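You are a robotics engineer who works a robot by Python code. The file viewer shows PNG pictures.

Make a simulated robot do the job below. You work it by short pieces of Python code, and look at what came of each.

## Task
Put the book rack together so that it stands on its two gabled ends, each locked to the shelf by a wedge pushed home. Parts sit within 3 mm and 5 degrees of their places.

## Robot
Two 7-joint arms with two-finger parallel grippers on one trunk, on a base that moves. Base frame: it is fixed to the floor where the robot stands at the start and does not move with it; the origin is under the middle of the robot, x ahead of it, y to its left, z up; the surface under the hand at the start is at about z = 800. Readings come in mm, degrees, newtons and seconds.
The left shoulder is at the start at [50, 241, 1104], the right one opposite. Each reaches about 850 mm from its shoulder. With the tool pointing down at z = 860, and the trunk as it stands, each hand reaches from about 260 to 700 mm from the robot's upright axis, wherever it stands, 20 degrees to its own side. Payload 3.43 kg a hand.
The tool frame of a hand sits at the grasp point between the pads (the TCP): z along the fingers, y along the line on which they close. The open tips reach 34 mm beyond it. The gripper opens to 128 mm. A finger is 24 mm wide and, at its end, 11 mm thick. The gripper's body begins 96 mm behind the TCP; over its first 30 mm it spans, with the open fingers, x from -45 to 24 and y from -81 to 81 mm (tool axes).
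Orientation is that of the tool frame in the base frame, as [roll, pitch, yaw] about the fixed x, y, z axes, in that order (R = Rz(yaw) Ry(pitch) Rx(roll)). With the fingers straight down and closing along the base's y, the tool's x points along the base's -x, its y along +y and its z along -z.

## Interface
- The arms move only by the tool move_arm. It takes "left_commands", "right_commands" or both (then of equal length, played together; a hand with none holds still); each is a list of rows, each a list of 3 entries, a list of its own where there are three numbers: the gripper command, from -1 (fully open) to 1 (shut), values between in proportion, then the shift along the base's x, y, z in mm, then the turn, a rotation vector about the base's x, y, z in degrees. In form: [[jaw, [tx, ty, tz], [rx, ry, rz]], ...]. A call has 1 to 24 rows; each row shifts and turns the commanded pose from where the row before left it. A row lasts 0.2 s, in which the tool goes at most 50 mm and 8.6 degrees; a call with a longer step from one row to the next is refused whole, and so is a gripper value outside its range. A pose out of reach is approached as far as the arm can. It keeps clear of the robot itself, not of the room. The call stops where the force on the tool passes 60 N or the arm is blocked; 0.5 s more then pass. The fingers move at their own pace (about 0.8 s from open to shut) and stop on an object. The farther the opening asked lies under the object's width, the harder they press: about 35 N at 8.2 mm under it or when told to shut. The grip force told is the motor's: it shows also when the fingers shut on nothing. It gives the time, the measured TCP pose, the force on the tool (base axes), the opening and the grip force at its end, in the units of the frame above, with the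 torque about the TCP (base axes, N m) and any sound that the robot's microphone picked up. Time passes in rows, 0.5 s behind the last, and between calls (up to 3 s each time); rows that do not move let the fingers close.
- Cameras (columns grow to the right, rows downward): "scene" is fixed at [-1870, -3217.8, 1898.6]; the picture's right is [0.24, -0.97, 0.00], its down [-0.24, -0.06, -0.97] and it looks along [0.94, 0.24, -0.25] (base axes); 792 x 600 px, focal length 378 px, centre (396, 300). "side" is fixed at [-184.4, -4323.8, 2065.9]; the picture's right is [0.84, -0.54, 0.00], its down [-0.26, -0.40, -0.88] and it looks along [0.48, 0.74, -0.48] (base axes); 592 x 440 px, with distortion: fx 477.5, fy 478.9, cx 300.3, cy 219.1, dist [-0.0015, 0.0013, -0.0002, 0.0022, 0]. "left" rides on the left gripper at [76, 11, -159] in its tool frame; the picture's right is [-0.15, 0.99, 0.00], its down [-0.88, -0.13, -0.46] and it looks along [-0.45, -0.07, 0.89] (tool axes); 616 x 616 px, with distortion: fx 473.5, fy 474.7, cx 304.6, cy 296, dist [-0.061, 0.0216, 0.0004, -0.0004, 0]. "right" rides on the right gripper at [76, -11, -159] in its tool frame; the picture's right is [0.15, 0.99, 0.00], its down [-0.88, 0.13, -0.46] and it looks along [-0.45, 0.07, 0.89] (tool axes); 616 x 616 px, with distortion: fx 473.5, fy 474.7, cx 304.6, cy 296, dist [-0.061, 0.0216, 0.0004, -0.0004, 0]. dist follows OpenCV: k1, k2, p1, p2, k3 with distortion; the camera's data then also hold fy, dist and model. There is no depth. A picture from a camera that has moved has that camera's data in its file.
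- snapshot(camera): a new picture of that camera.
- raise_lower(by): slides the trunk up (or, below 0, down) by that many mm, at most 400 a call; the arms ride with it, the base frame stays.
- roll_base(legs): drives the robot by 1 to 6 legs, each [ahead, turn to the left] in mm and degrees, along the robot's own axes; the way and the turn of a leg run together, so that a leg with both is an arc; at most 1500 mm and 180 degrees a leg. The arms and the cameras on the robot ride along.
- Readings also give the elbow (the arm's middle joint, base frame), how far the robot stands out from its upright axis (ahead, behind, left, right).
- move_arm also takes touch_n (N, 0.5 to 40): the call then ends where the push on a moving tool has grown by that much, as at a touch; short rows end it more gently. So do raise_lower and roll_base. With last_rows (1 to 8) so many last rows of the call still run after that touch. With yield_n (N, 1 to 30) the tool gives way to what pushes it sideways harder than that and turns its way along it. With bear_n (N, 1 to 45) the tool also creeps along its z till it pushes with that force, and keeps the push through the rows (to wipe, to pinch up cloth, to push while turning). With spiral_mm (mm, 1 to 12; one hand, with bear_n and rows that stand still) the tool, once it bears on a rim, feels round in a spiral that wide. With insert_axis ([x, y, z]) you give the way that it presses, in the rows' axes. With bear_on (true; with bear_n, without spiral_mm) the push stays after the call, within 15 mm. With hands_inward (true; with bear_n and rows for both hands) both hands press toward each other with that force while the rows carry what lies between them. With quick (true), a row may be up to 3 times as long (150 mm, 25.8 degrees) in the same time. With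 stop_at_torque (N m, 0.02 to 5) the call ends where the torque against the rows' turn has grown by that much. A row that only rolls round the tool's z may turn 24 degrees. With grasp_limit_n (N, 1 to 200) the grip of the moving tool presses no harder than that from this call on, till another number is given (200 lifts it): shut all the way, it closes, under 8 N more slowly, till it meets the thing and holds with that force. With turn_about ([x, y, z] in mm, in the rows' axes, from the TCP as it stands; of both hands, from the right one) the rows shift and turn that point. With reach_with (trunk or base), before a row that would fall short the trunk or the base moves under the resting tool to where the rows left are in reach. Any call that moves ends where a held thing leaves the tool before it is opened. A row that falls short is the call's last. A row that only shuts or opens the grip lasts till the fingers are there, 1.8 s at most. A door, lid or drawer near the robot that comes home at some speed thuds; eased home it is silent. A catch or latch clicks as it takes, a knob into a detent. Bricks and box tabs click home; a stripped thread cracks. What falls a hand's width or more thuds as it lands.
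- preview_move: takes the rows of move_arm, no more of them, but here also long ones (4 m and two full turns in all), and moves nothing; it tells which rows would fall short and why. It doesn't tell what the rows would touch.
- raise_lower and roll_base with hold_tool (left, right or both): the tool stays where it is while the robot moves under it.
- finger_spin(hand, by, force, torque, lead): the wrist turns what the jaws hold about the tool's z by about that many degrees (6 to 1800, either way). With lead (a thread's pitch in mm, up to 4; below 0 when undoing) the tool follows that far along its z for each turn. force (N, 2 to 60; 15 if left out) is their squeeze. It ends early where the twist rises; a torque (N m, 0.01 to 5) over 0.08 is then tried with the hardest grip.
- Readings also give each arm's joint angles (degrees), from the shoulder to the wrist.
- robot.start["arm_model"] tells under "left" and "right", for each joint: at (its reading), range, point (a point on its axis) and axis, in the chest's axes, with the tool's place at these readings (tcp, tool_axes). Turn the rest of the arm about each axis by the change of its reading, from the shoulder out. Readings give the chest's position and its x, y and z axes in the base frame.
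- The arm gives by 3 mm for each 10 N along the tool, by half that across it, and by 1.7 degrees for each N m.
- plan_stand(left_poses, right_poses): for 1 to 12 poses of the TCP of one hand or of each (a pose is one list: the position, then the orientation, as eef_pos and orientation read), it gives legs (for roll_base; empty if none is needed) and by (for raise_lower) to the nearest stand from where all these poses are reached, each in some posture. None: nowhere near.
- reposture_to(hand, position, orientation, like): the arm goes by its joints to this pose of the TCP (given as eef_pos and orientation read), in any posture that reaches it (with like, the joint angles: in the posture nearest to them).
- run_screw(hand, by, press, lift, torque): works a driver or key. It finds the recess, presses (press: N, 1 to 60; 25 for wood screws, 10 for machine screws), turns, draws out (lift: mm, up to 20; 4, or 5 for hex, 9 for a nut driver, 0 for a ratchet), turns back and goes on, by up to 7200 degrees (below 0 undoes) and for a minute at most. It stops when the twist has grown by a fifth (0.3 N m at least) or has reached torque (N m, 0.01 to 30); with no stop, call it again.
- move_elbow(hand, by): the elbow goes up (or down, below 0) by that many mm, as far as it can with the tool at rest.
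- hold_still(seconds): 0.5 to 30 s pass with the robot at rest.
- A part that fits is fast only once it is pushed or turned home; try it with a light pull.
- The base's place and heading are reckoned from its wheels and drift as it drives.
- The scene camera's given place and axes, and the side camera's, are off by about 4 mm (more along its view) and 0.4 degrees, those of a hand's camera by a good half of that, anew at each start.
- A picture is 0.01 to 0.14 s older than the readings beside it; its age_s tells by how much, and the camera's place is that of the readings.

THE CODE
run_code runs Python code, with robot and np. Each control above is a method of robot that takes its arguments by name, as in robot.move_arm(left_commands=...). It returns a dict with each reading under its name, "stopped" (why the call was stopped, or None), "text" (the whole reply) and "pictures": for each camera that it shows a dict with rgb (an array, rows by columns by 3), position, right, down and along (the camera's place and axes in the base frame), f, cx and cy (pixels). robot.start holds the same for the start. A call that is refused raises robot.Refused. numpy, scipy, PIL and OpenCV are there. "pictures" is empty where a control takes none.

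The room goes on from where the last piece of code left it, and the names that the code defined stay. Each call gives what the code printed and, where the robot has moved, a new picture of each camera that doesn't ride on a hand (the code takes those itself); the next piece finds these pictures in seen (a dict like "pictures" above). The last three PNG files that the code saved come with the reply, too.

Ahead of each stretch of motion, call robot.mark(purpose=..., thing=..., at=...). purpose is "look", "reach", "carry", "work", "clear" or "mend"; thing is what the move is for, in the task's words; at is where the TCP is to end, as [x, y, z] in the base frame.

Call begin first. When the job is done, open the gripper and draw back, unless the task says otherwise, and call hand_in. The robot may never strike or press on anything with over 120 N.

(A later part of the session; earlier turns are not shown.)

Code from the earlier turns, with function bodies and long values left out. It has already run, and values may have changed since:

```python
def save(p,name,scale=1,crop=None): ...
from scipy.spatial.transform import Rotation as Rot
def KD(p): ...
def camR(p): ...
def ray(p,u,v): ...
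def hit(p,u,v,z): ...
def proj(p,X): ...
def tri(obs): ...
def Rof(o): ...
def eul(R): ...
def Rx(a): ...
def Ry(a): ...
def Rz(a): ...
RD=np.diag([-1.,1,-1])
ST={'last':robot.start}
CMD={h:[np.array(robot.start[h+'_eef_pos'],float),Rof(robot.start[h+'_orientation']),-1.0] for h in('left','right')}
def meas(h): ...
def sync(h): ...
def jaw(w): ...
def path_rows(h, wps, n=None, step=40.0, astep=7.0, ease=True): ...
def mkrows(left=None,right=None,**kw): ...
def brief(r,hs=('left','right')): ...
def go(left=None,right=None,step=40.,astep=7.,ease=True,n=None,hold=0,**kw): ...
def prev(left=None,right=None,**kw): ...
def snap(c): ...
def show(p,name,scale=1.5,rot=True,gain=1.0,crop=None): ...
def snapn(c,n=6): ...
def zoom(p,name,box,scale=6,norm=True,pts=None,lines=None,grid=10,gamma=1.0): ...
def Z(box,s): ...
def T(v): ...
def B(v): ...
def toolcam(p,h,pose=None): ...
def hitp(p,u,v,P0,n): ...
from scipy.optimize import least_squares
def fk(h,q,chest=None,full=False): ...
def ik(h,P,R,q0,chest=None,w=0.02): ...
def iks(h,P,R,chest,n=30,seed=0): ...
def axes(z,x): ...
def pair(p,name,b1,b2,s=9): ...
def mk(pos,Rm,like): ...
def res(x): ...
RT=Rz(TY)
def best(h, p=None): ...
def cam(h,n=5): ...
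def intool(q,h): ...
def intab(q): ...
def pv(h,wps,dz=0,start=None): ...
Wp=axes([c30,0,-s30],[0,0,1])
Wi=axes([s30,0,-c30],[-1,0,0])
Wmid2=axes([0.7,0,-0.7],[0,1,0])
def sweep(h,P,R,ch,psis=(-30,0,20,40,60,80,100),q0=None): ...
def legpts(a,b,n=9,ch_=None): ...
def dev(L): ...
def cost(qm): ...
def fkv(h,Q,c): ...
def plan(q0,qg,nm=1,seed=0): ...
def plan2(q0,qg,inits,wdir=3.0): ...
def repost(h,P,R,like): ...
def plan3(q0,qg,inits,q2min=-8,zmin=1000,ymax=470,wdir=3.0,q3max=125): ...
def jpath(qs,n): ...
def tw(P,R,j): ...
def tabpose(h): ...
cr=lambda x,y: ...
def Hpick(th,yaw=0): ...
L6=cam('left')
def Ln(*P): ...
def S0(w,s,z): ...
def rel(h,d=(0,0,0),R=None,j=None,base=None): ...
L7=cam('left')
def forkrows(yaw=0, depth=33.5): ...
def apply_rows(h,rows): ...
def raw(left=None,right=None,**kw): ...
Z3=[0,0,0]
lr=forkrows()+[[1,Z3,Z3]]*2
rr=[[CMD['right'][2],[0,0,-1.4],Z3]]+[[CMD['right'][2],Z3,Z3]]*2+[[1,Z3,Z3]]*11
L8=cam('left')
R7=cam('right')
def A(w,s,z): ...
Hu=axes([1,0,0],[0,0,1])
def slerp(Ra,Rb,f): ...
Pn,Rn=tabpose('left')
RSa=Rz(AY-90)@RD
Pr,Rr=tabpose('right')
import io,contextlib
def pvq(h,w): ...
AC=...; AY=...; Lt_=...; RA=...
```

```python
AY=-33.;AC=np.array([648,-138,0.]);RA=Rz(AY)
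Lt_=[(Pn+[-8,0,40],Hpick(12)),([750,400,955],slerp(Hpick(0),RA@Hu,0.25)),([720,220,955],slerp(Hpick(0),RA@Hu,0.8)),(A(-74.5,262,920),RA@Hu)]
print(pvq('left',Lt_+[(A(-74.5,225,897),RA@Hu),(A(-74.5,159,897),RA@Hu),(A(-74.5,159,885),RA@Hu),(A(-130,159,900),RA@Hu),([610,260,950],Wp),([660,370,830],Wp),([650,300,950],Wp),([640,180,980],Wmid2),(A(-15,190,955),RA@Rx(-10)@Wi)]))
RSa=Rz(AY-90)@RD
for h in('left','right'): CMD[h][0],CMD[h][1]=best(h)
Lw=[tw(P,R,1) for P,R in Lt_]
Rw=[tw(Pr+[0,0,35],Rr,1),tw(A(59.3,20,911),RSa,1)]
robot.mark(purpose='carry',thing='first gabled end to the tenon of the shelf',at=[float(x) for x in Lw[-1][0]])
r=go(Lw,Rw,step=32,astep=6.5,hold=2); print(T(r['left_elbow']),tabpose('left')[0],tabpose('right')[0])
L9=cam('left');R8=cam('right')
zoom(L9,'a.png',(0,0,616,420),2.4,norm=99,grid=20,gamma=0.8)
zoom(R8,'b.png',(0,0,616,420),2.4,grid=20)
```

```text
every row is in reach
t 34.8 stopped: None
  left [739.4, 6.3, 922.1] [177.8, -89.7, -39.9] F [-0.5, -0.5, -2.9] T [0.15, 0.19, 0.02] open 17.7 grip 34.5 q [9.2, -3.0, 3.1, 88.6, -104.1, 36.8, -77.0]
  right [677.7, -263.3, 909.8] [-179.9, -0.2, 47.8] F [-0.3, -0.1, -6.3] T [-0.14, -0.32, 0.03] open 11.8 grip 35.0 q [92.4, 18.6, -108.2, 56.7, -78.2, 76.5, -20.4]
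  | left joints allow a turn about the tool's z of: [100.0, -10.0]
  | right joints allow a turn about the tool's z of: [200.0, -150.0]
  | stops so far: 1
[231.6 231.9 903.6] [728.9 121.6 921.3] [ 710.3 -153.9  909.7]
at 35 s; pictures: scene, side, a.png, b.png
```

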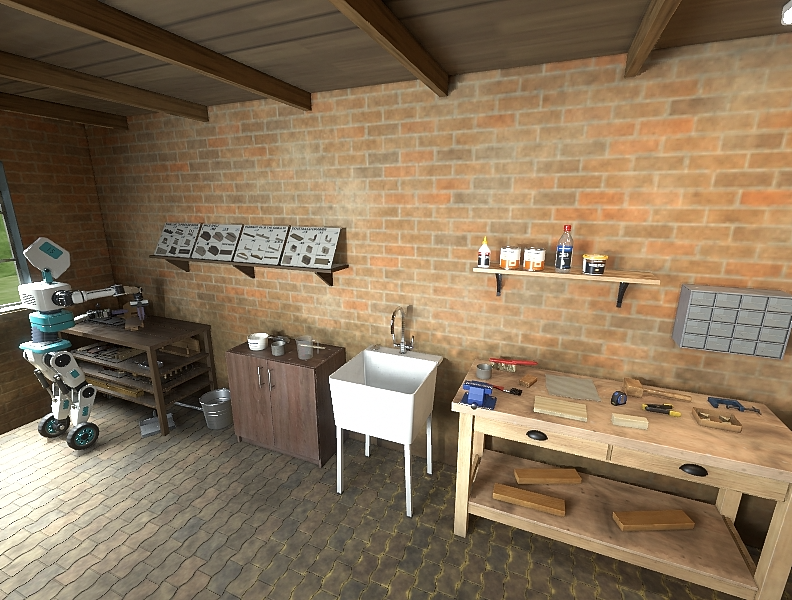

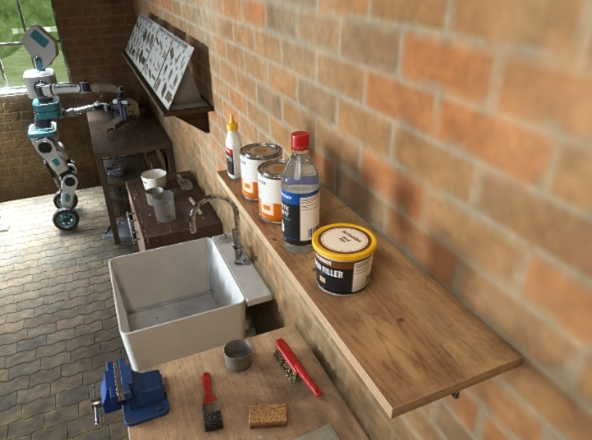

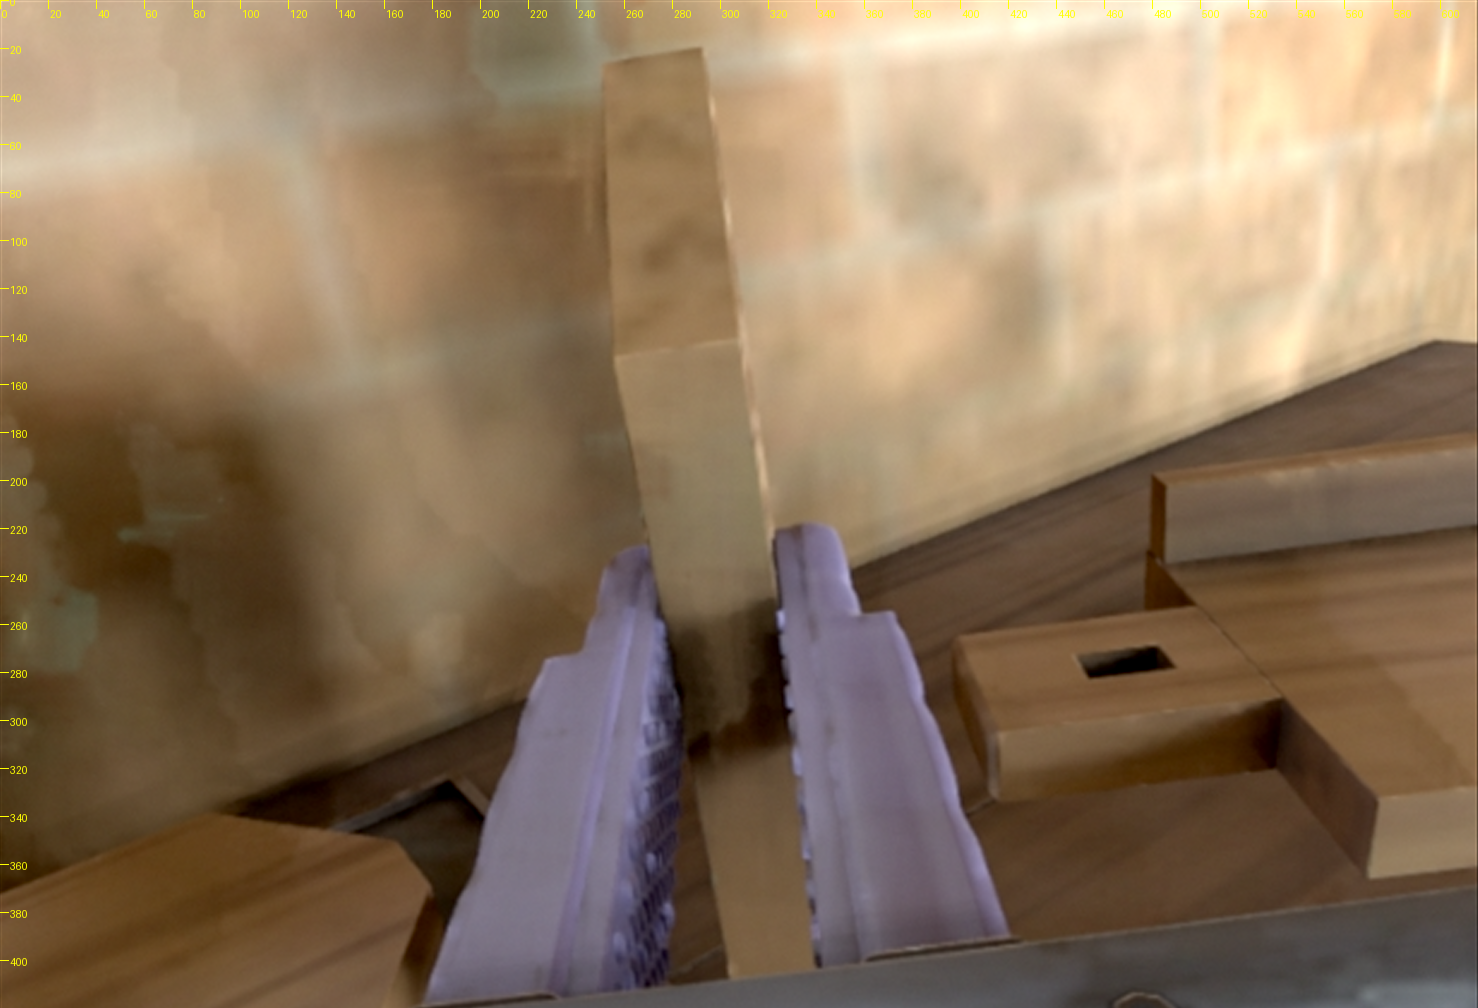

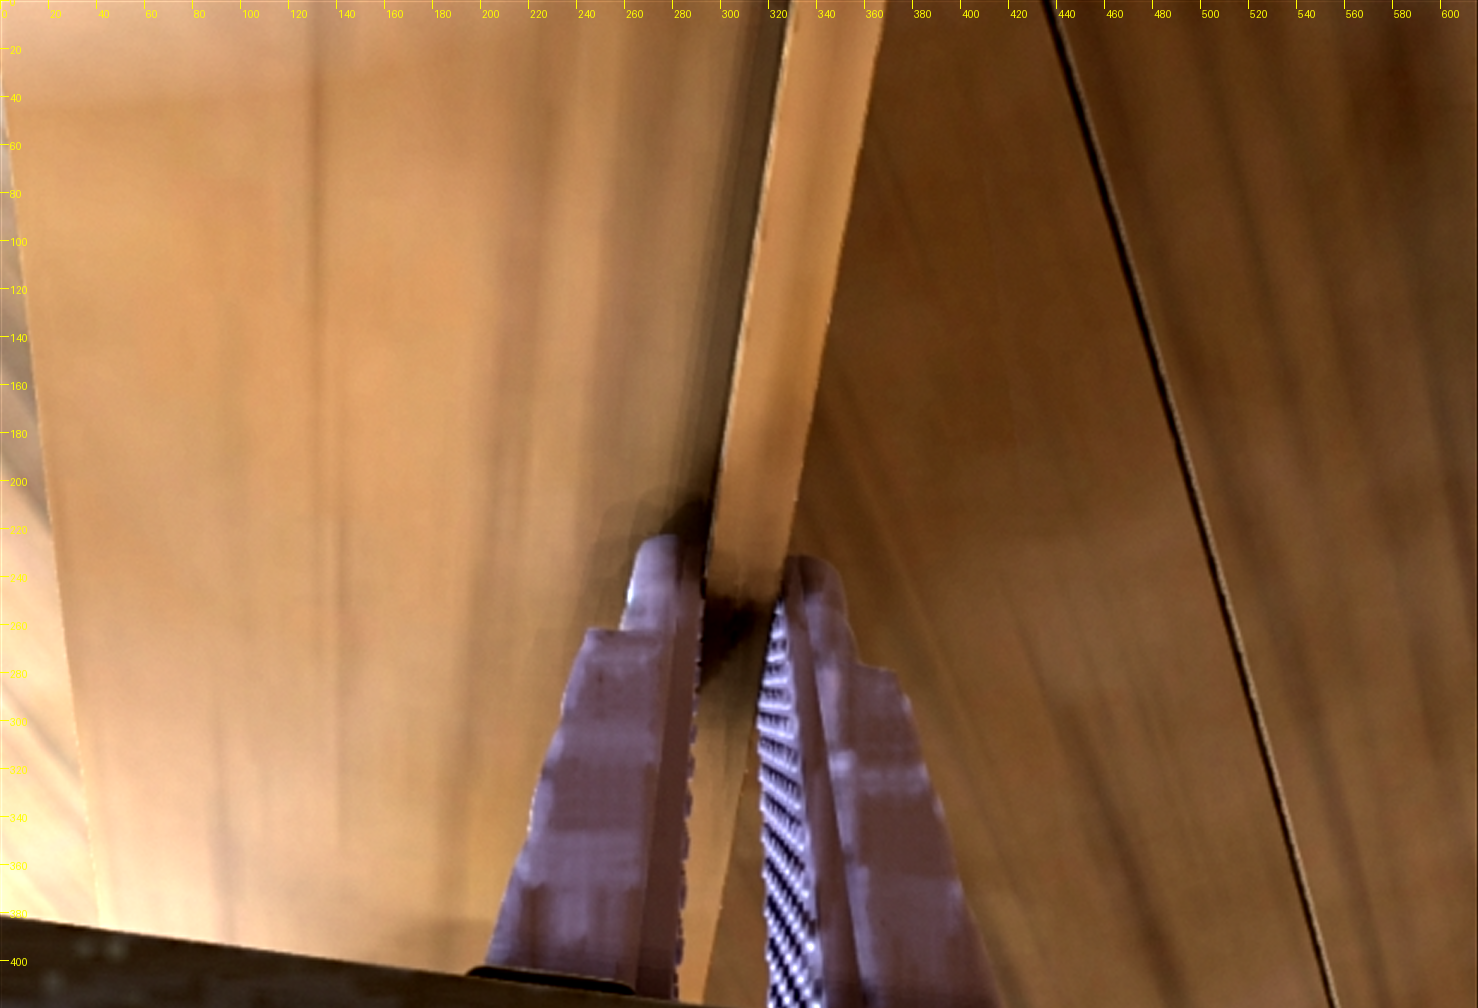

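```python
from scipy.ndimage import map_coordinates, gaussian_filter
def edgefit(p,edges,R0,t0,free=(0,1,2,3,4,5),prior=None,search=(5,3,2,1.5),piv=None,verbose=True,nper=2.5,extra=None):
    # edges: list of (A,B) in object frame; pose X=R@x+t ; params: shift (3, mm, object axes), turn (3, deg, object axes about piv)
    img=gaussian_filter(np.asarray(p['rgb']).astype(float),(0.6,0.6,0)); piv=np.zeros(3) if piv is None else np.array(piv,float)
    prior=np.array(prior if prior is not None else [5,5,5,3,3,3.])
    def pose(x):
        y=np.zeros(6); y[list(free)]=x; dR=Rot.from_rotvec(np.radians(y[3:])).as_matrix()
        return R0@dR,t0+R0@(y[:3]+piv-dR@piv)
    x=np.zeros(len(free))
    for sr in search:
        R,t=pose(x); PX=[];Q=[];N=[];Wt=[];ID=[]
        for k,(a,b) in enumerate(edges):
            a=np.array(a,float);b=np.array(b,float); q=proj(p,[R@a+t,R@b+t]); n=max(int(np.linalg.norm(q[1]-q[0])/nper),3)
            X=a+np.linspace(0.12,0.88,n)[:,None]*(b-a); uv=proj(p,X@R.T+t); d=(q[1]-q[0])/np.linalg.norm(q[1]-q[0]); nn=np.array([-d[1],d[0]])
            ss=np.arange(-sr-1,sr+1.01,0.25)
            for Xi,u in zip(X,uv):
                if not(4<u[0]<611 and 4<u[1]<611): continue
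                pr_=0
                for o in(-1,0,1):
                    c=u+o*d+ss[:,None]*nn; pr_=pr_+np.stack([map_coordinates(img[:,:,ch_],[c[:,1],c[:,0]],order=1) for ch_ in range(3)],1)/3
                g=np.linalg.norm(pr_[4:]-pr_[:-4],axis=1); s2=ss[2:-2]; i=np.argmax(g)
                if i==0 or i==len(g)-1 or g[i]<2.0: continue
                w=np.maximum(g-0.7*g[i],0)*(np.abs(s2-s2[i])<1.3); s0=(w*s2).sum()/w.sum()
                PX.append(Xi);Q.append(u+s0*nn);N.append(nn);Wt.append(min(g[i]/8,1));ID.append(k)
        PX,Q,N,Wt,ID=map(np.array,(PX,Q,N,Wt,ID))
        cnt=np.bincount(ID,minlength=len(edges))[ID]; Wn=Wt/np.sqrt(np.maximum(cnt/3,1))
        def rs(x):
            R,t=pose(x); return ((proj(p,PX@R.T+t)-Q)*N).sum(1)
        s=least_squares(lambda x:np.concatenate([Wn*rs(x)/0.35,x/prior[list(free)]]),x,loss='soft_l1'); x=s.x
    e=rs(x)
    if verbose:
        cov=np.linalg.inv(s.jac.T@s.jac)
        with np.printoptions(precision=2): print(' fit',x,'+-',np.sqrt(np.diag(cov)),'edge res',np.array([np.median(e[ID==k]) if (ID==k).any() else np.nan for k in range(len(edges))]))
    return pose(x)
def poly(*P): return [(np.array(P[i],float),np.array(P[i+1],float)) for i in range(len(P)-1)]
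def tr(edges,R,t): return [(R@a+t,R@b+t) for a,b in edges]
def shelf_edges(sg=1,tip=True):
    # shelf frame: w depth, s along (tenon at +s), z=0 at top face; sg=+1 rail far, -1 rail near
    E=poly([-25,150,0],[-25,207,0])+poly([25,150,0],[25,207,0])+poly([-25,150,-18],[-25,207,-18])+poly([-25,150,0],[-25,150,-18])
    E+=poly([-6.5,166,0],[-6.5,186,0],[6.5,186,0],[6.5,166,0],[-6.5,166,0])
    if sg>0:
        E+=poly([-25,150,0],[-65,150,0],[-65,125,0])+poly([-65,150,0],[-65,150,-18],[-65,125,-18])+poly([-25,150,-18],[-65,150,-18])+poly([25,150,0],[53,150,0],[53,90,0])+poly([65,150,20],[65,90,20])+poly([65,150,20],[65,150,0])
    return E
Lq=intab(L9)
Rs0=RA.copy(); ts0=A(0,0,818.5+909.7-853.2)
E=shelf_edges()
Rs,ts=edgefit(Lq,E,Rs0,ts0,piv=[0,180,0]); print(RA.T@(Rs@[0,210,-9]+ts-AC))
zoom(Lq,'a.png',(380,170,616,380),6,lines=tr(E,Rs,ts),gamma=0.8)
zoom(Lq,'c.png',(380,230,560,350),8,gamma=0.8)
# end in the tool frame
Re0=np.array([[0,0,1],[0,-1,0],[1,0,0.]]); te0=np.array([-85,0,75.5])
def end_edges(h0=85):
    E=poly([-75,9,135.4],[-14,9,175.6],[-14,-9,175.6],[-75,-9,135.4],[-75,9,135.4])+poly([-75,9,135.4],[-75,9,h0+28])+poly([-75,-9,135.4],[-75,-9,h0+28])+poly([-75,9,h0-18],[-75,9,h0-45])
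    return E
Lt=intool(L9,'left')
Re,te=edgefit(Lt,end_edges(),Re0,te0,piv=[-58,0,85],prior=[3,0.7,3,0.7,3,0.7])
zoom(Lt,'b.png',(220,0,380,420),3.4,lines=tr(end_edges(),Re,te),gamma=0.8)
print('slot in tool',Re@[0,-9,54.7]+te)
```

```text
fit [ 2.26 -0.11  1.09  0.25 -0.19 -0.52] +- [0.54 0.25 0.32 0.16 0.14 0.14] edge res [-0.48 -0.1  -0.51 -0.67 -0.2  -0.15 -0.33 -0.61 -0.16  0.2   0.35 -0.09
 -0.04  0.61  0.68 -1.52  0.65]
[  2.6 209.9 867.2]
 fit [ 6.09  0.35 -0.79  0.11 -0.36 -0.08] +- [0.96 0.13 0.11 0.1  0.2  0.18] edge res [-0.18 -0.01 -0.06 -0.01  0.15 -0.15 -0.01]
slot in tool [-30.7   8.7  81.8]
at 35 s; pictures: a.png, c.png, b.png
```

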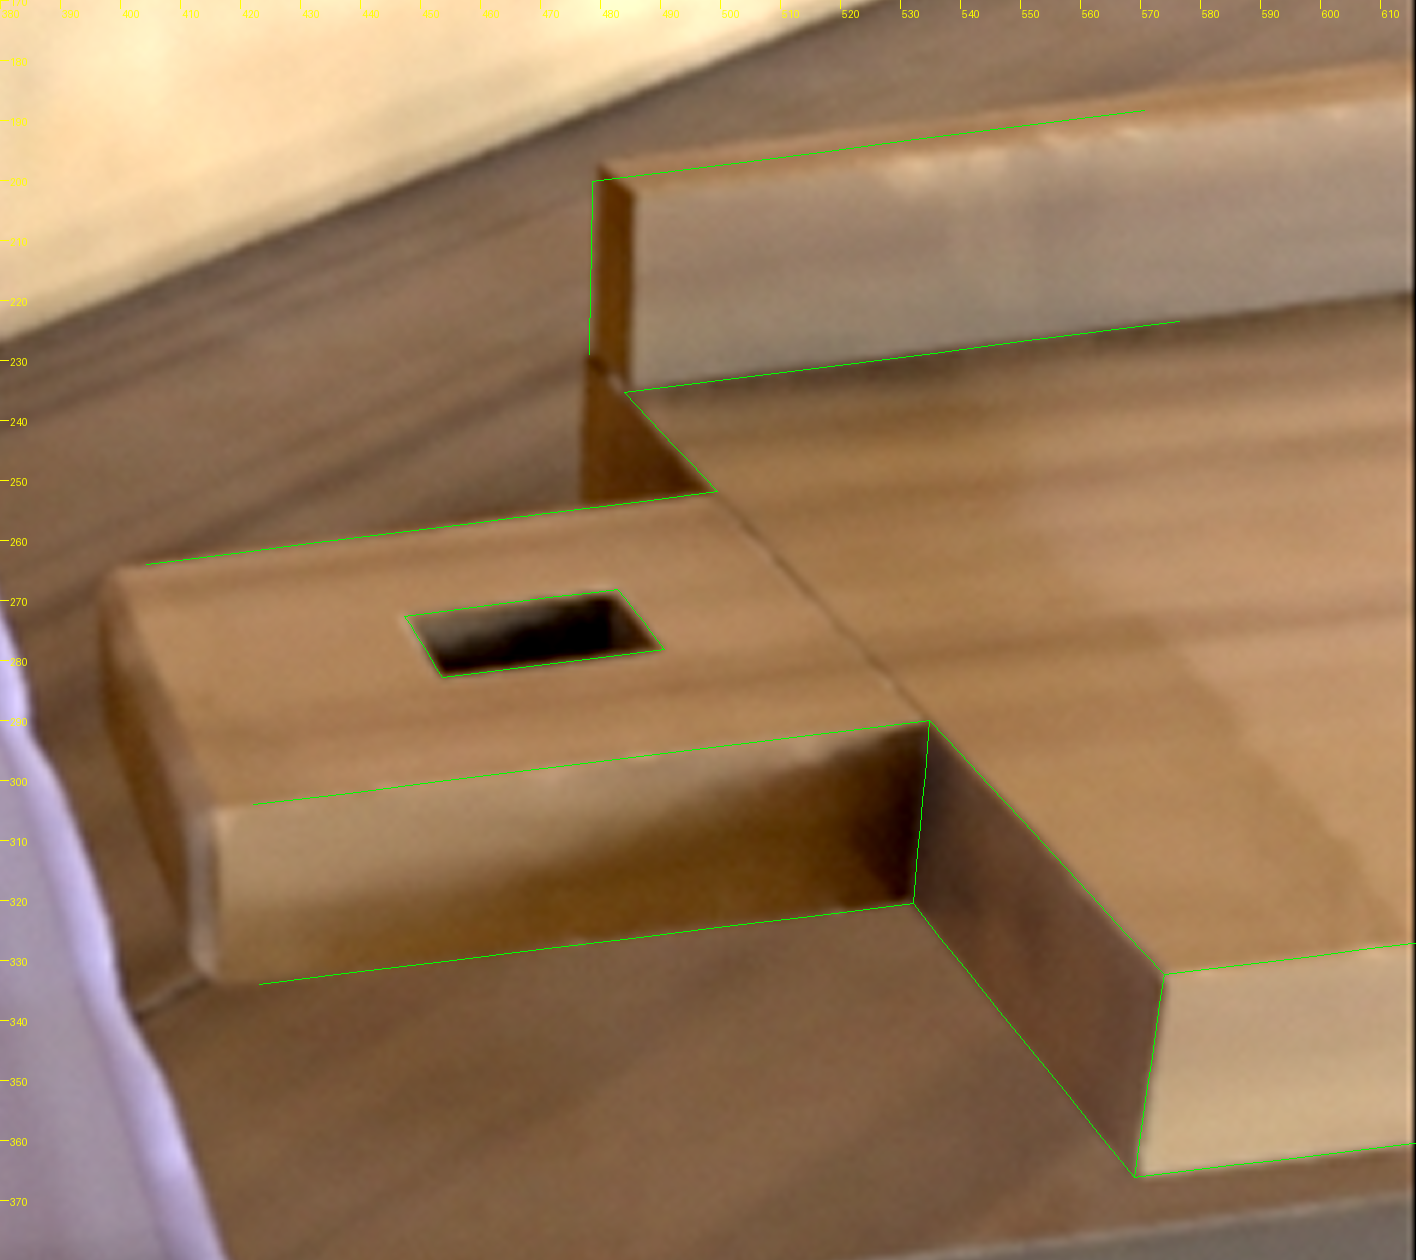

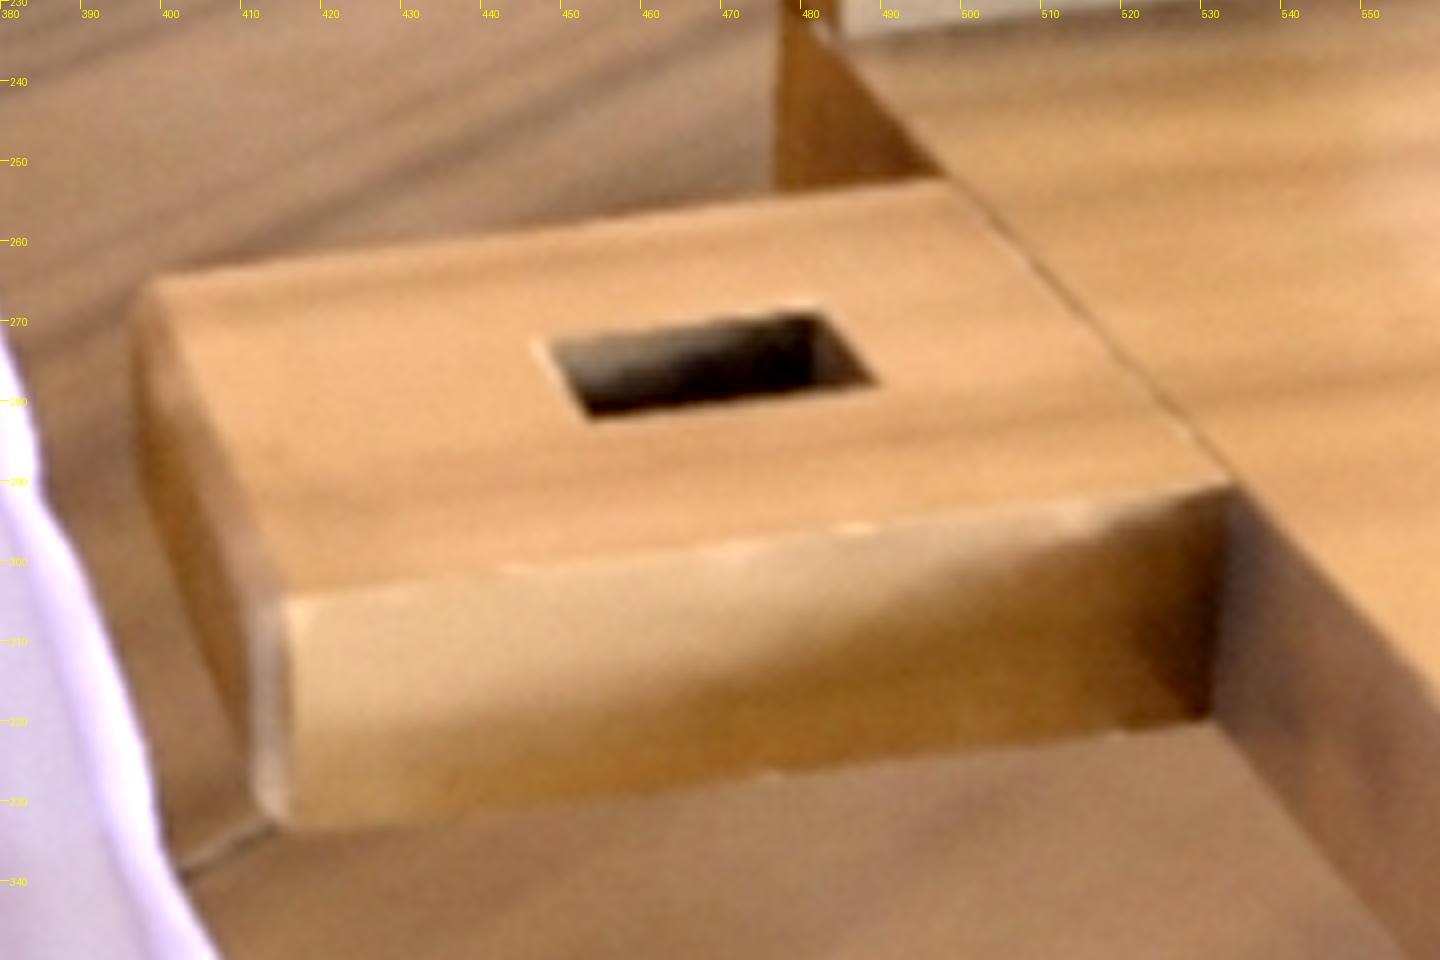

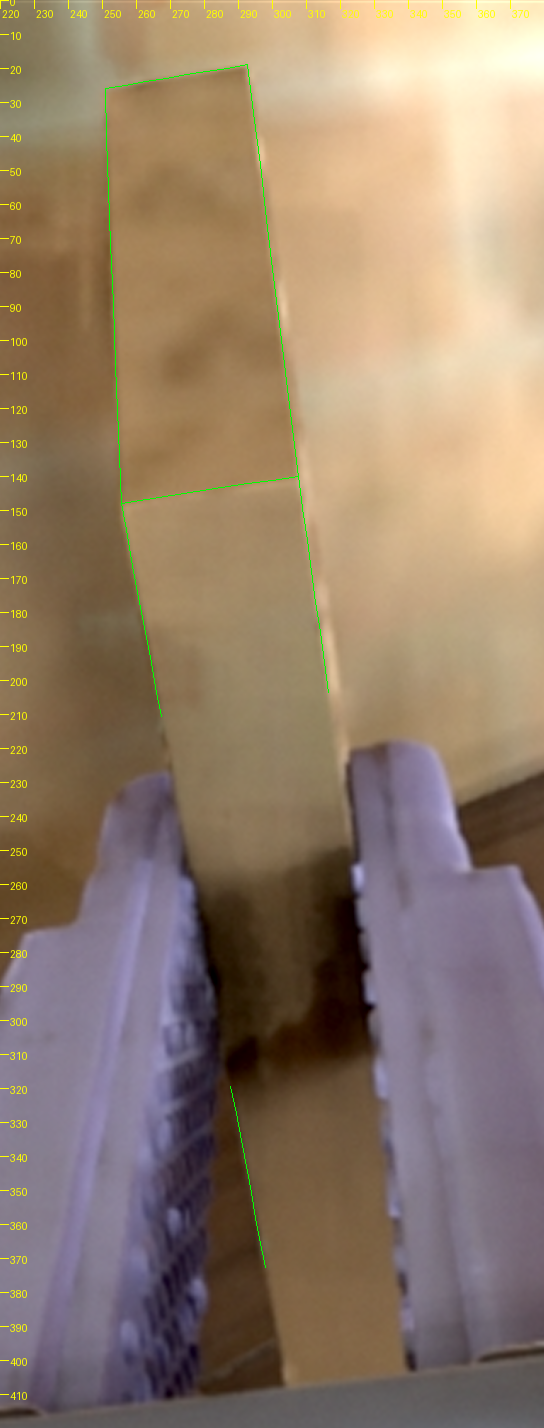

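```python
def end_edges_lying(zlo=20):
    # lying: top face is s=+9 (tool -y)
    E=poly([-75,9,135.4],[-14,9,175.6],[-14,-9,175.6],[-75,-9,135.4],[-75,9,135.4])+poly([-75,9,135.4],[-75,9,100])+poly([-75,-9,135.4],[-75,-9,100])+poly([-75,9,70],[-75,9,zlo])+poly([-75,-9,65],[-75,-9,zlo])
    E+=poly([14,9,175.6],[75,9,135.4],[75,9,0])+poly([-25.3,9,45.4],[25.3,9,45.4],[25.3,9,64],[-25.3,9,64],[-25.3,9,45.4])+poly([45,9,0],[27,9,18],[-27,9,18])
    return E
Rl0=np.array([[1,0,0],[0,0,-1],[0,1,0.]]); tl0=np.array([853.5,553.7,831])
for nm,p in(('L6',L6),('L7',L7)):
    q=intab(p); R_,t_=edgefit(q,end_edges_lying(),Rl0,tl0,piv=[-58,0,85],prior=[2,2,2,1,1,1])
    Pq,Rq=T(p['tcp']),RT.T@p['R']; print(nm,'near edge pt in tool',Rq.T@(R_@[-75,-9,85]+t_-Pq),'eave',Rq.T@(R_@[-75,-9,135.4]+t_-Pq), 'peak',Rq.T@(R_@[-14,-9,175.6]+t_-Pq))
zoom(q,'a.png',(320,0,520,400),3.5,lines=tr(end_edges_lying(),R_,t_),gamma=0.8)
for nm,p in(('L8',L8),('L9',L9)):
    q=intool(p,'left'); print(nm); edgefit(q,end_edges(),Re0,te0,piv=[-58,0,85],prior=[5,0.7,3,0.7,3,0.7])
    for dz in(0,3):
        edgefit(q,end_edges(),Re0,te0+[0,0,dz],free=(1,2,3,4,5),piv=[-58,0,85],prior=[5,0.7,3,0.7,3,0.7])
pair(intool(L8,'left'),'b.png',(240,120,330,240),(260,220,350,340),8)
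pair(intool(L9,'left'),'c.png',(240,120,330,240),(260,220,350,340),8)
```

```text
fit [-1.39 -0.42 -0.39 -0.04 -0.17  0.15] +- [0.36 0.11 0.14 0.05 0.15 0.06] edge res [ 0.37  0.24 -0.02  0.39  0.32 -0.43  0.37 -0.26  0.28  0.    0.1  -0.21
 -0.25  0.1   0.26 -0.07]
L6 near edge pt in tool [-1.4 61.1 37.7] eave [49.  60.9 37.6] peak [89.2 52.6 98. ]
 fit [-1.16  0.12 -0.36  0.02  0.11  0.15] +- [0.25 0.1  0.09 0.04 0.09 0.05] edge res [ 0.25  0.27 -0.   -0.35  0.7  -0.09  0.18 -0.21  0.19 -0.18  0.08 -0.3
 -0.23  0.11  0.17 -0.01]
L7 near edge pt in tool [-0.6 64.2 -0.4] eave [49.8 64.  -0.3] peak [89.8 55.7 60.3]
L8
 fit [ 2.17  0.19 -0.87  0.14 -0.26  0.09] +- [0.88 0.12 0.1  0.1  0.18 0.18] edge res [ 0.04 -0.01 -0.02  0.07 -0.04  0.   -0.  ]
 fit [-0.03 -0.69  0.02  0.13  0.04] +- [0.08 0.07 0.08 0.09 0.18] edge res [-0.29  0.02 -0.2   0.04  0.31 -0.26  0.01]
 fit [ 0.27 -0.94  0.19 -0.41  0.11] +- [0.08 0.07 0.08 0.09 0.18] edge res [ 0.16 -0.02  0.02  0.05 -0.16  0.11  0.  ]
L9
 fit [ 6.22  0.36 -0.8   0.12 -0.38 -0.08] +- [0.96 0.13 0.11 0.1  0.2  0.18] edge res [-0.17 -0.01 -0.05 -0.01  0.14 -0.12 -0.01]
 fit [-0.29 -0.28 -0.19  0.71 -0.14] +- [0.07 0.08 0.08 0.1  0.2 ] edge res [-0.75  0.1  -0.71  0.06  0.83 -1.09  0.04]
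 fit [ 0.03 -0.53 -0.05  0.19 -0.13] +- [0.07 0.08 0.08 0.11 0.18] edge res [-0.48  0.07 -0.4   0.05  0.51 -0.61  0.01]
at 35 s; pictures: a.png, b.png, c.png
```

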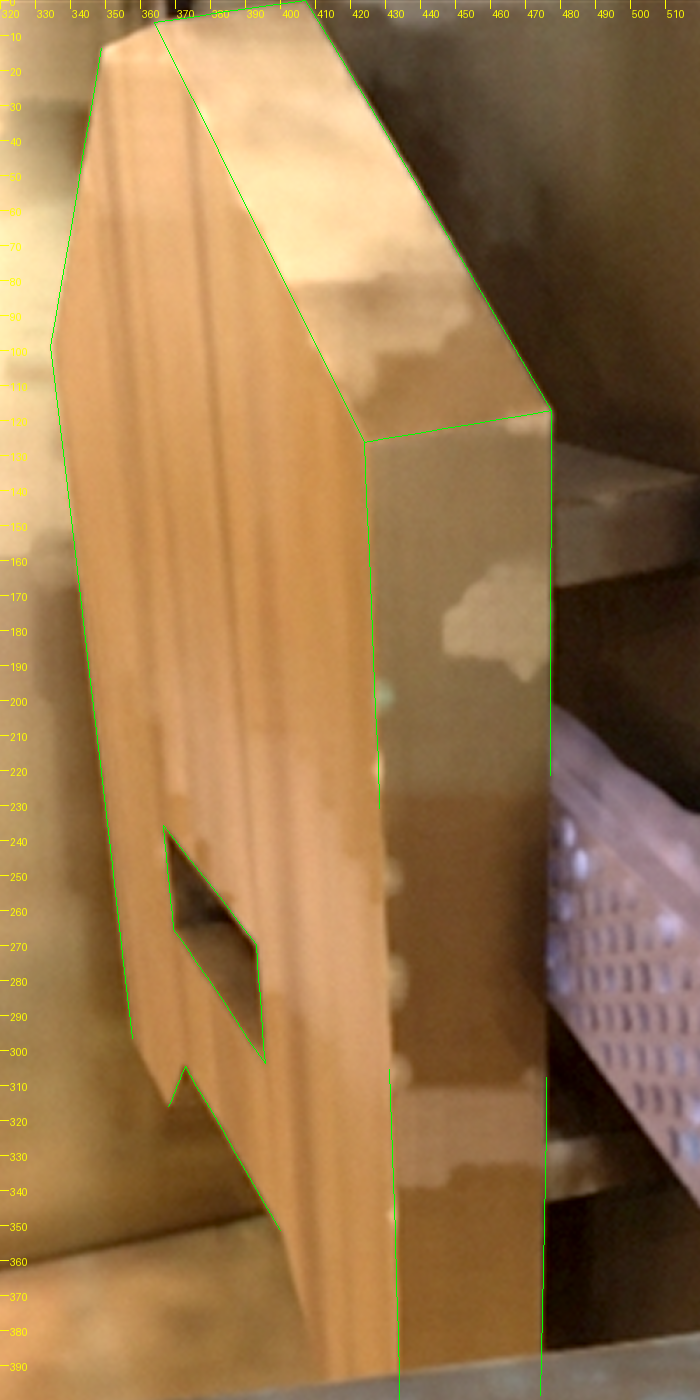

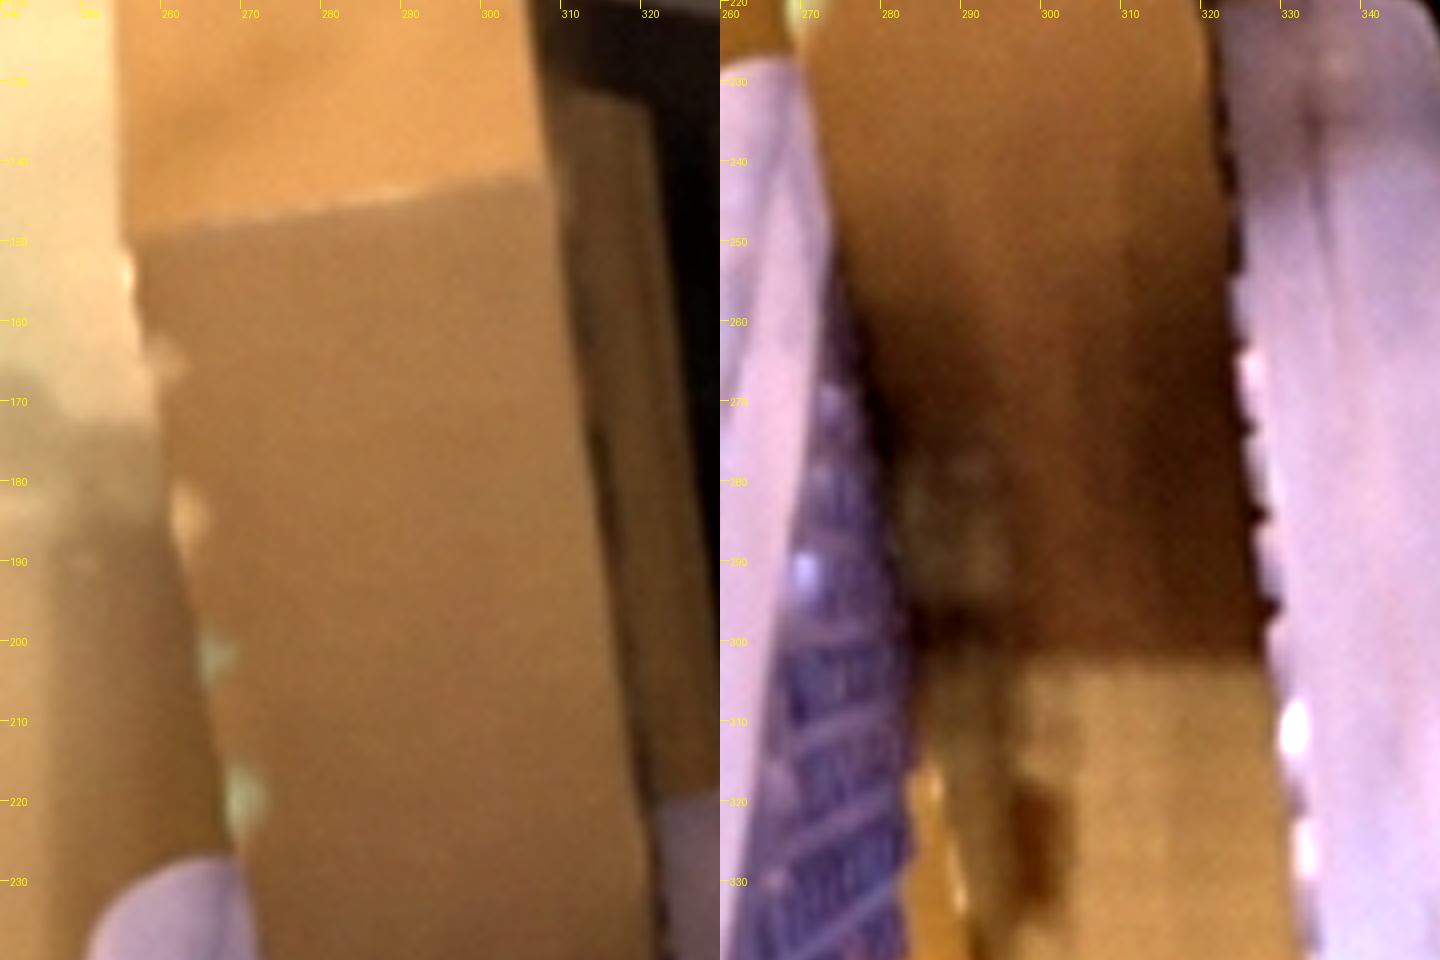

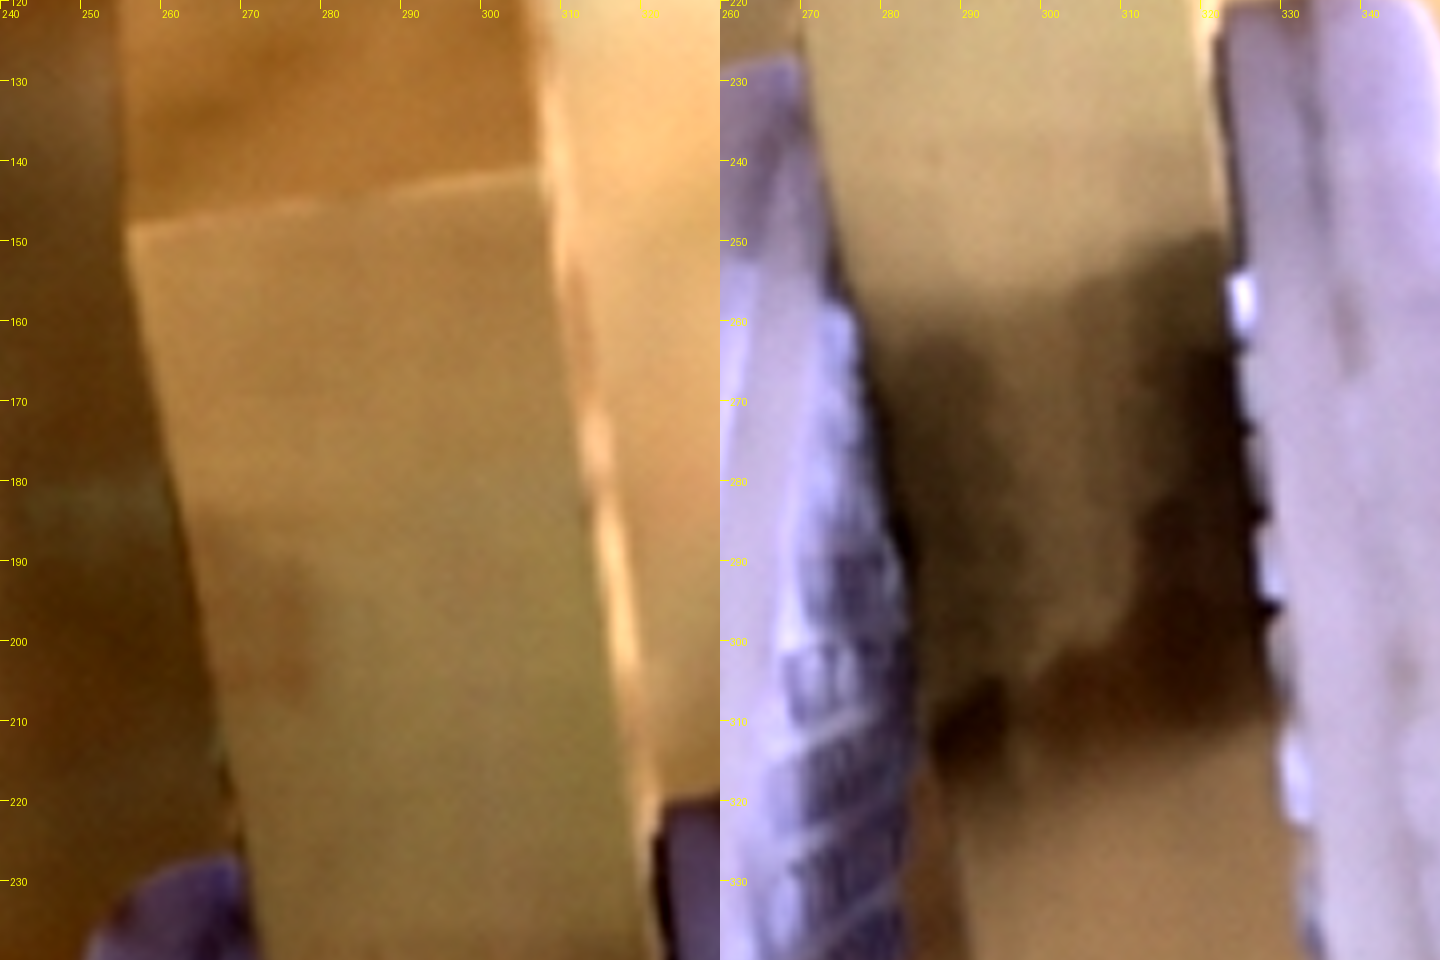

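```python
def shelf_edges(sg=1,th=17.4):
    t0=-(18-th)/2; t1=-18-t0
    E=poly([-25,152,t0],[-25,206,t0])+poly([25,152,t0],[25,206,t0])+poly([-25,152,t1],[-25,206,t1])+poly([-25,150,0],[-25,150,-18])
    E+=poly([-6.4,166,t0],[-6.4,186,t0],[6.4,186,t0],[6.4,166,t0],[-6.4,166,t0])
    if sg>0:
        E+=poly([-25,150,0],[-65,150,0],[-65,125,0])+poly([-65,150,0],[-65,150,-18],[-65,125,-18])+poly([-25,150,-18],[-65,150,-18])+poly([25,150,0],[53,150,0])+poly([53,149,0],[53,90,0])+poly([65,149,22],[65,90,22])
    return E
E=shelf_edges()
Rs,ts=edgefit(Lq,E,Rs0,ts0,piv=[0,180,0]); print(RA.T@(Rs@[0,210,-9]+ts-AC))
def endin(xs,dz,rot,h0=85):
    dR=Ry(rot); piv=np.array([-58,0,h0]); return Re0@dR, np.array([-h0,0,75.5])+Re0@(np.array([dz,0,xs])+piv-dR@piv)
Re,te=endin(-0.7,1.8,0.25); print(Re@[0,0,54.7]+te)
def tool_for(Rs,ts,s,dw=0,dz=0):
    tE=ts+Rs@[dw,s,-9-54.7+dz]; Rt=Rs@Re.T; return tE-Rt@te,Rt
def servo(h,p,Pd,Rd,j=None):
    # command the change from the pose believed at picture p to the wanted one (table axes)
    dP=B(Pd)-p['tcp']; dR=RT@Rd@p['R'].T
    return (CMD[h][0]+dP,dR@CMD[h][1],CMD[h][2] if j is None else j)
Pd,Rd=tool_for(Rs,ts,225); print(RA.T@(Pd-AC),np.degrees(Rot.from_matrix(RA.T@Rd@Hu.T).as_rotvec()))
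Pm,_=tool_for(Rs,ts,236,0,5)
Lw=[servo('left',L9,Pm,Rd),servo('left',L9,Pd,Rd)]
robot.mark(purpose='carry',thing='first gabled end onto the tenon',at=[float(x) for x in B(tool_for(Rs,ts,159)[0])])
r=go(Lw,step=14,hold=2)
L10=cam('left'); Lq=intab(L10); print(RA.T@(T(L10['tcp'])-AC))
E2=[e for i,e in enumerate(E) if i>2]+poly([-25,152,-0.3],[-25,185,-0.3])+poly([25,152,-0.3],[25,185,-0.3])+poly([-25,152,-17.7],[-25,182,-17.7])
Rs2,ts2=edgefit(Lq,E2,Rs,ts,piv=[0,180,0],prior=[3,3,3,0.5,0.5,0.5]); print(RA.T@(Rs2@[0,210,-9]+ts2-AC))
zoom(Lq,'a.png',(240,120,600,380),4,lines=tr(E2,Rs2,ts2),gamma=0.8)
```

```text
fit [ 2.51  0.    1.22  0.7  -0.53  0.07] +- [0.61 0.29 0.35 0.15 0.16 0.17] edge res [-0.73  0.04  0.32 -0.29 -0.25 -0.42 -0.22 -0.14 -0.14  0.34  0.14 -0.21
  0.02  0.08  0.2  -0.12]
[  2.6 210.1 867.6]
[-31.3   0.   77.2]
[-75.  224.6 898. ] [ 0.7 -0.8  0.1]
t 37.1 stopped: None
  left [713.6, -19.2, 895.5] [-30.8, -89.0, 169.2] F [-0.3, -0.4, -2.2] T [0.13, 0.19, -0.02] open 17.7 grip 34.6 q [4.9, -4.1, -1.1, 87.7, -96.6, 31.5, -86.9]
  | left joints allow a turn about the tool's z of: [80.0, 0.0]
  | stops so far: 1
[-75.3 225.2 896. ]
 fit [ 0.98 -0.05 -2.25  0.01 -0.05  0.07] +- [0.63 0.18 0.28 0.13 0.13 0.13] edge res [-0.23 -0.36 -0.34 -0.1  -0.18 -0.09  0.42  0.05 -0.22 -0.04  0.03  0.4
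 -0.31  0.53 -0.12  0.45]
[  3.5 210.1 865.4]
at 37 s; pictures: scene, side, a.png
```

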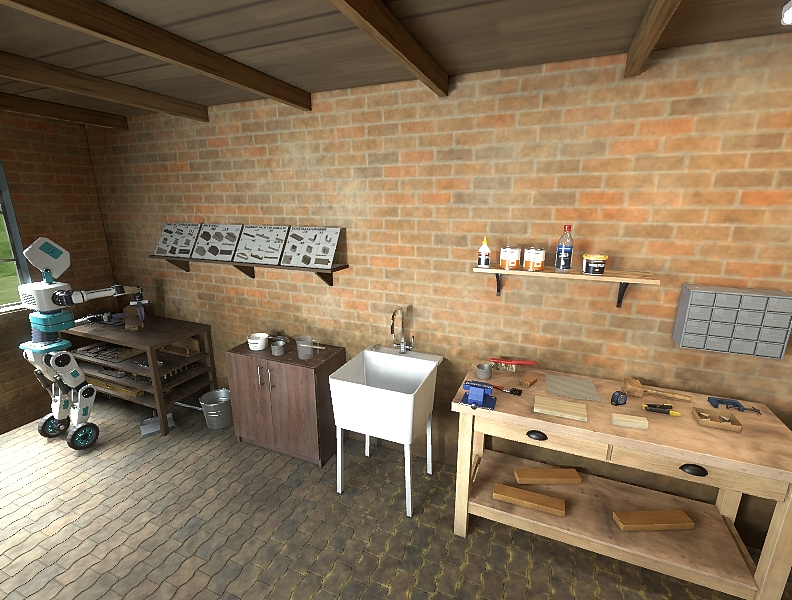

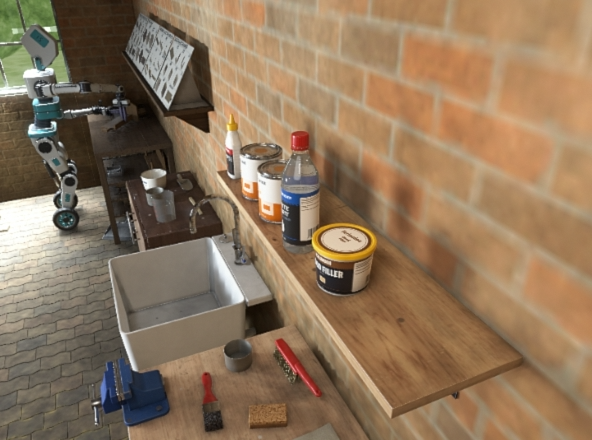

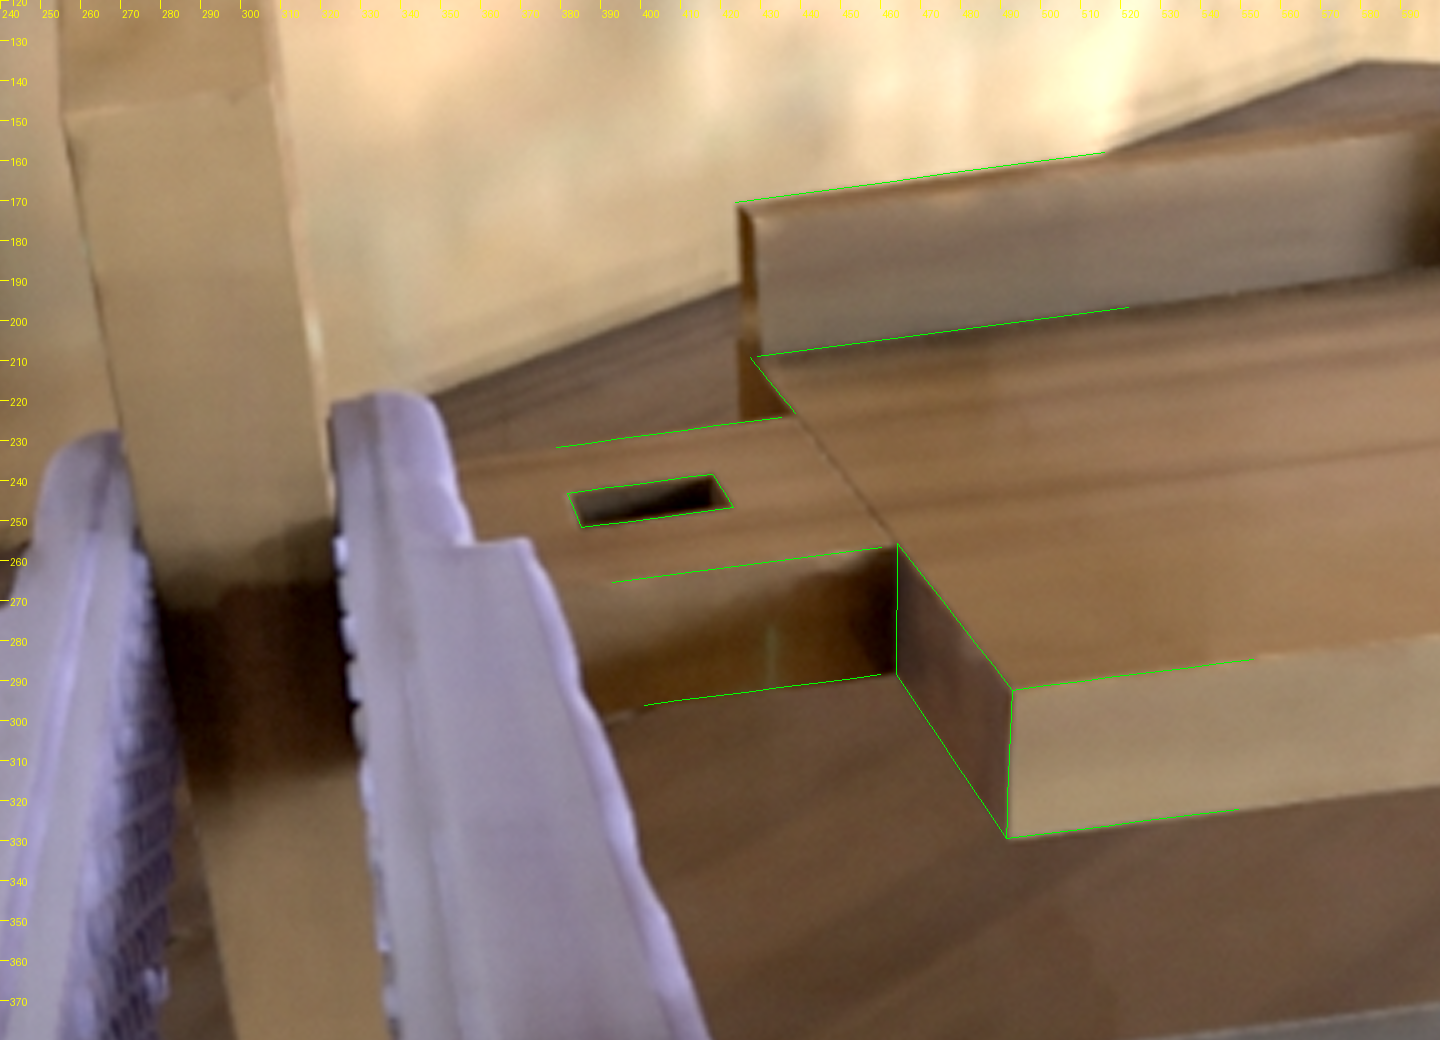

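```python
def relerr(p,Rs,ts,s=210):
    Pq,Rq=T(p['tcp']),RT.T@p['R']; RE=Rq@Re; tE=Rq@te+Pq
    print(' tenon in end frame (w,s,z-54.7):',RE.T@(Rs@[0,s,-9]+ts-tE)-[0,0,54.7],'turn',np.degrees(Rot.from_matrix(RE.T@Rs).as_rotvec()))
relerr(L10,Rs2,ts2)
Lw=[servo('left',L10,*tool_for(Rs2,ts2,223,-0.4)),servo('left',L10,*tool_for(Rs2,ts2,205,-0.4))]
r=go(Lw,step=2.5,ease=False,touch_n=5); brief(r,('right',))
print(RA.T@(tabpose('left')[0]-AC))
L11=cam('left'); Lq=intab(L11); zoom(Lq,'a.png',(240,120,600,380),4,lines=tr(E2,Rs2,ts2),gamma=0.8)
```

```text
tenon in end frame (w,s,z-54.7): [  1.1 -15.9  -0.4] turn [ 0.2  0.  -0.2]
t 39.5 stopped: None
  left [701.5, -36.2, 895.5] [-30.5, -88.8, 168.4] F [-0.2, 1.1, -2.6] T [0.14, 0.16, 0.02] open 17.7 grip 35.1 q [3.5, -2.4, -5.9, 89.0, -94.6, 27.2, -87.1]
  | left joints allow a turn about the tool's z of: [80.0, -20.0]
  | the left forearm leant on something, up to 5 N
  | stops so far: 1
t 39.5 stopped: None
  right [677.7, -263.0, 909.4] [180.0, -0.2, 47.8] F [-0.1, -0.7, -6.8] T [-0.21, -0.31, -0.06] open 11.8 grip 34.8 q [92.3, 18.5, -108.2, 56.7, -78.2, 76.5, -20.3]
  | left joints allow a turn about the tool's z of: [80.0, -20.0]
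  | the left forearm leant on something, up to 5 N
  | stops so far: 1
[-73.9 205.2 895.4]
at 40 s; pictures: scene, side, a.png
```

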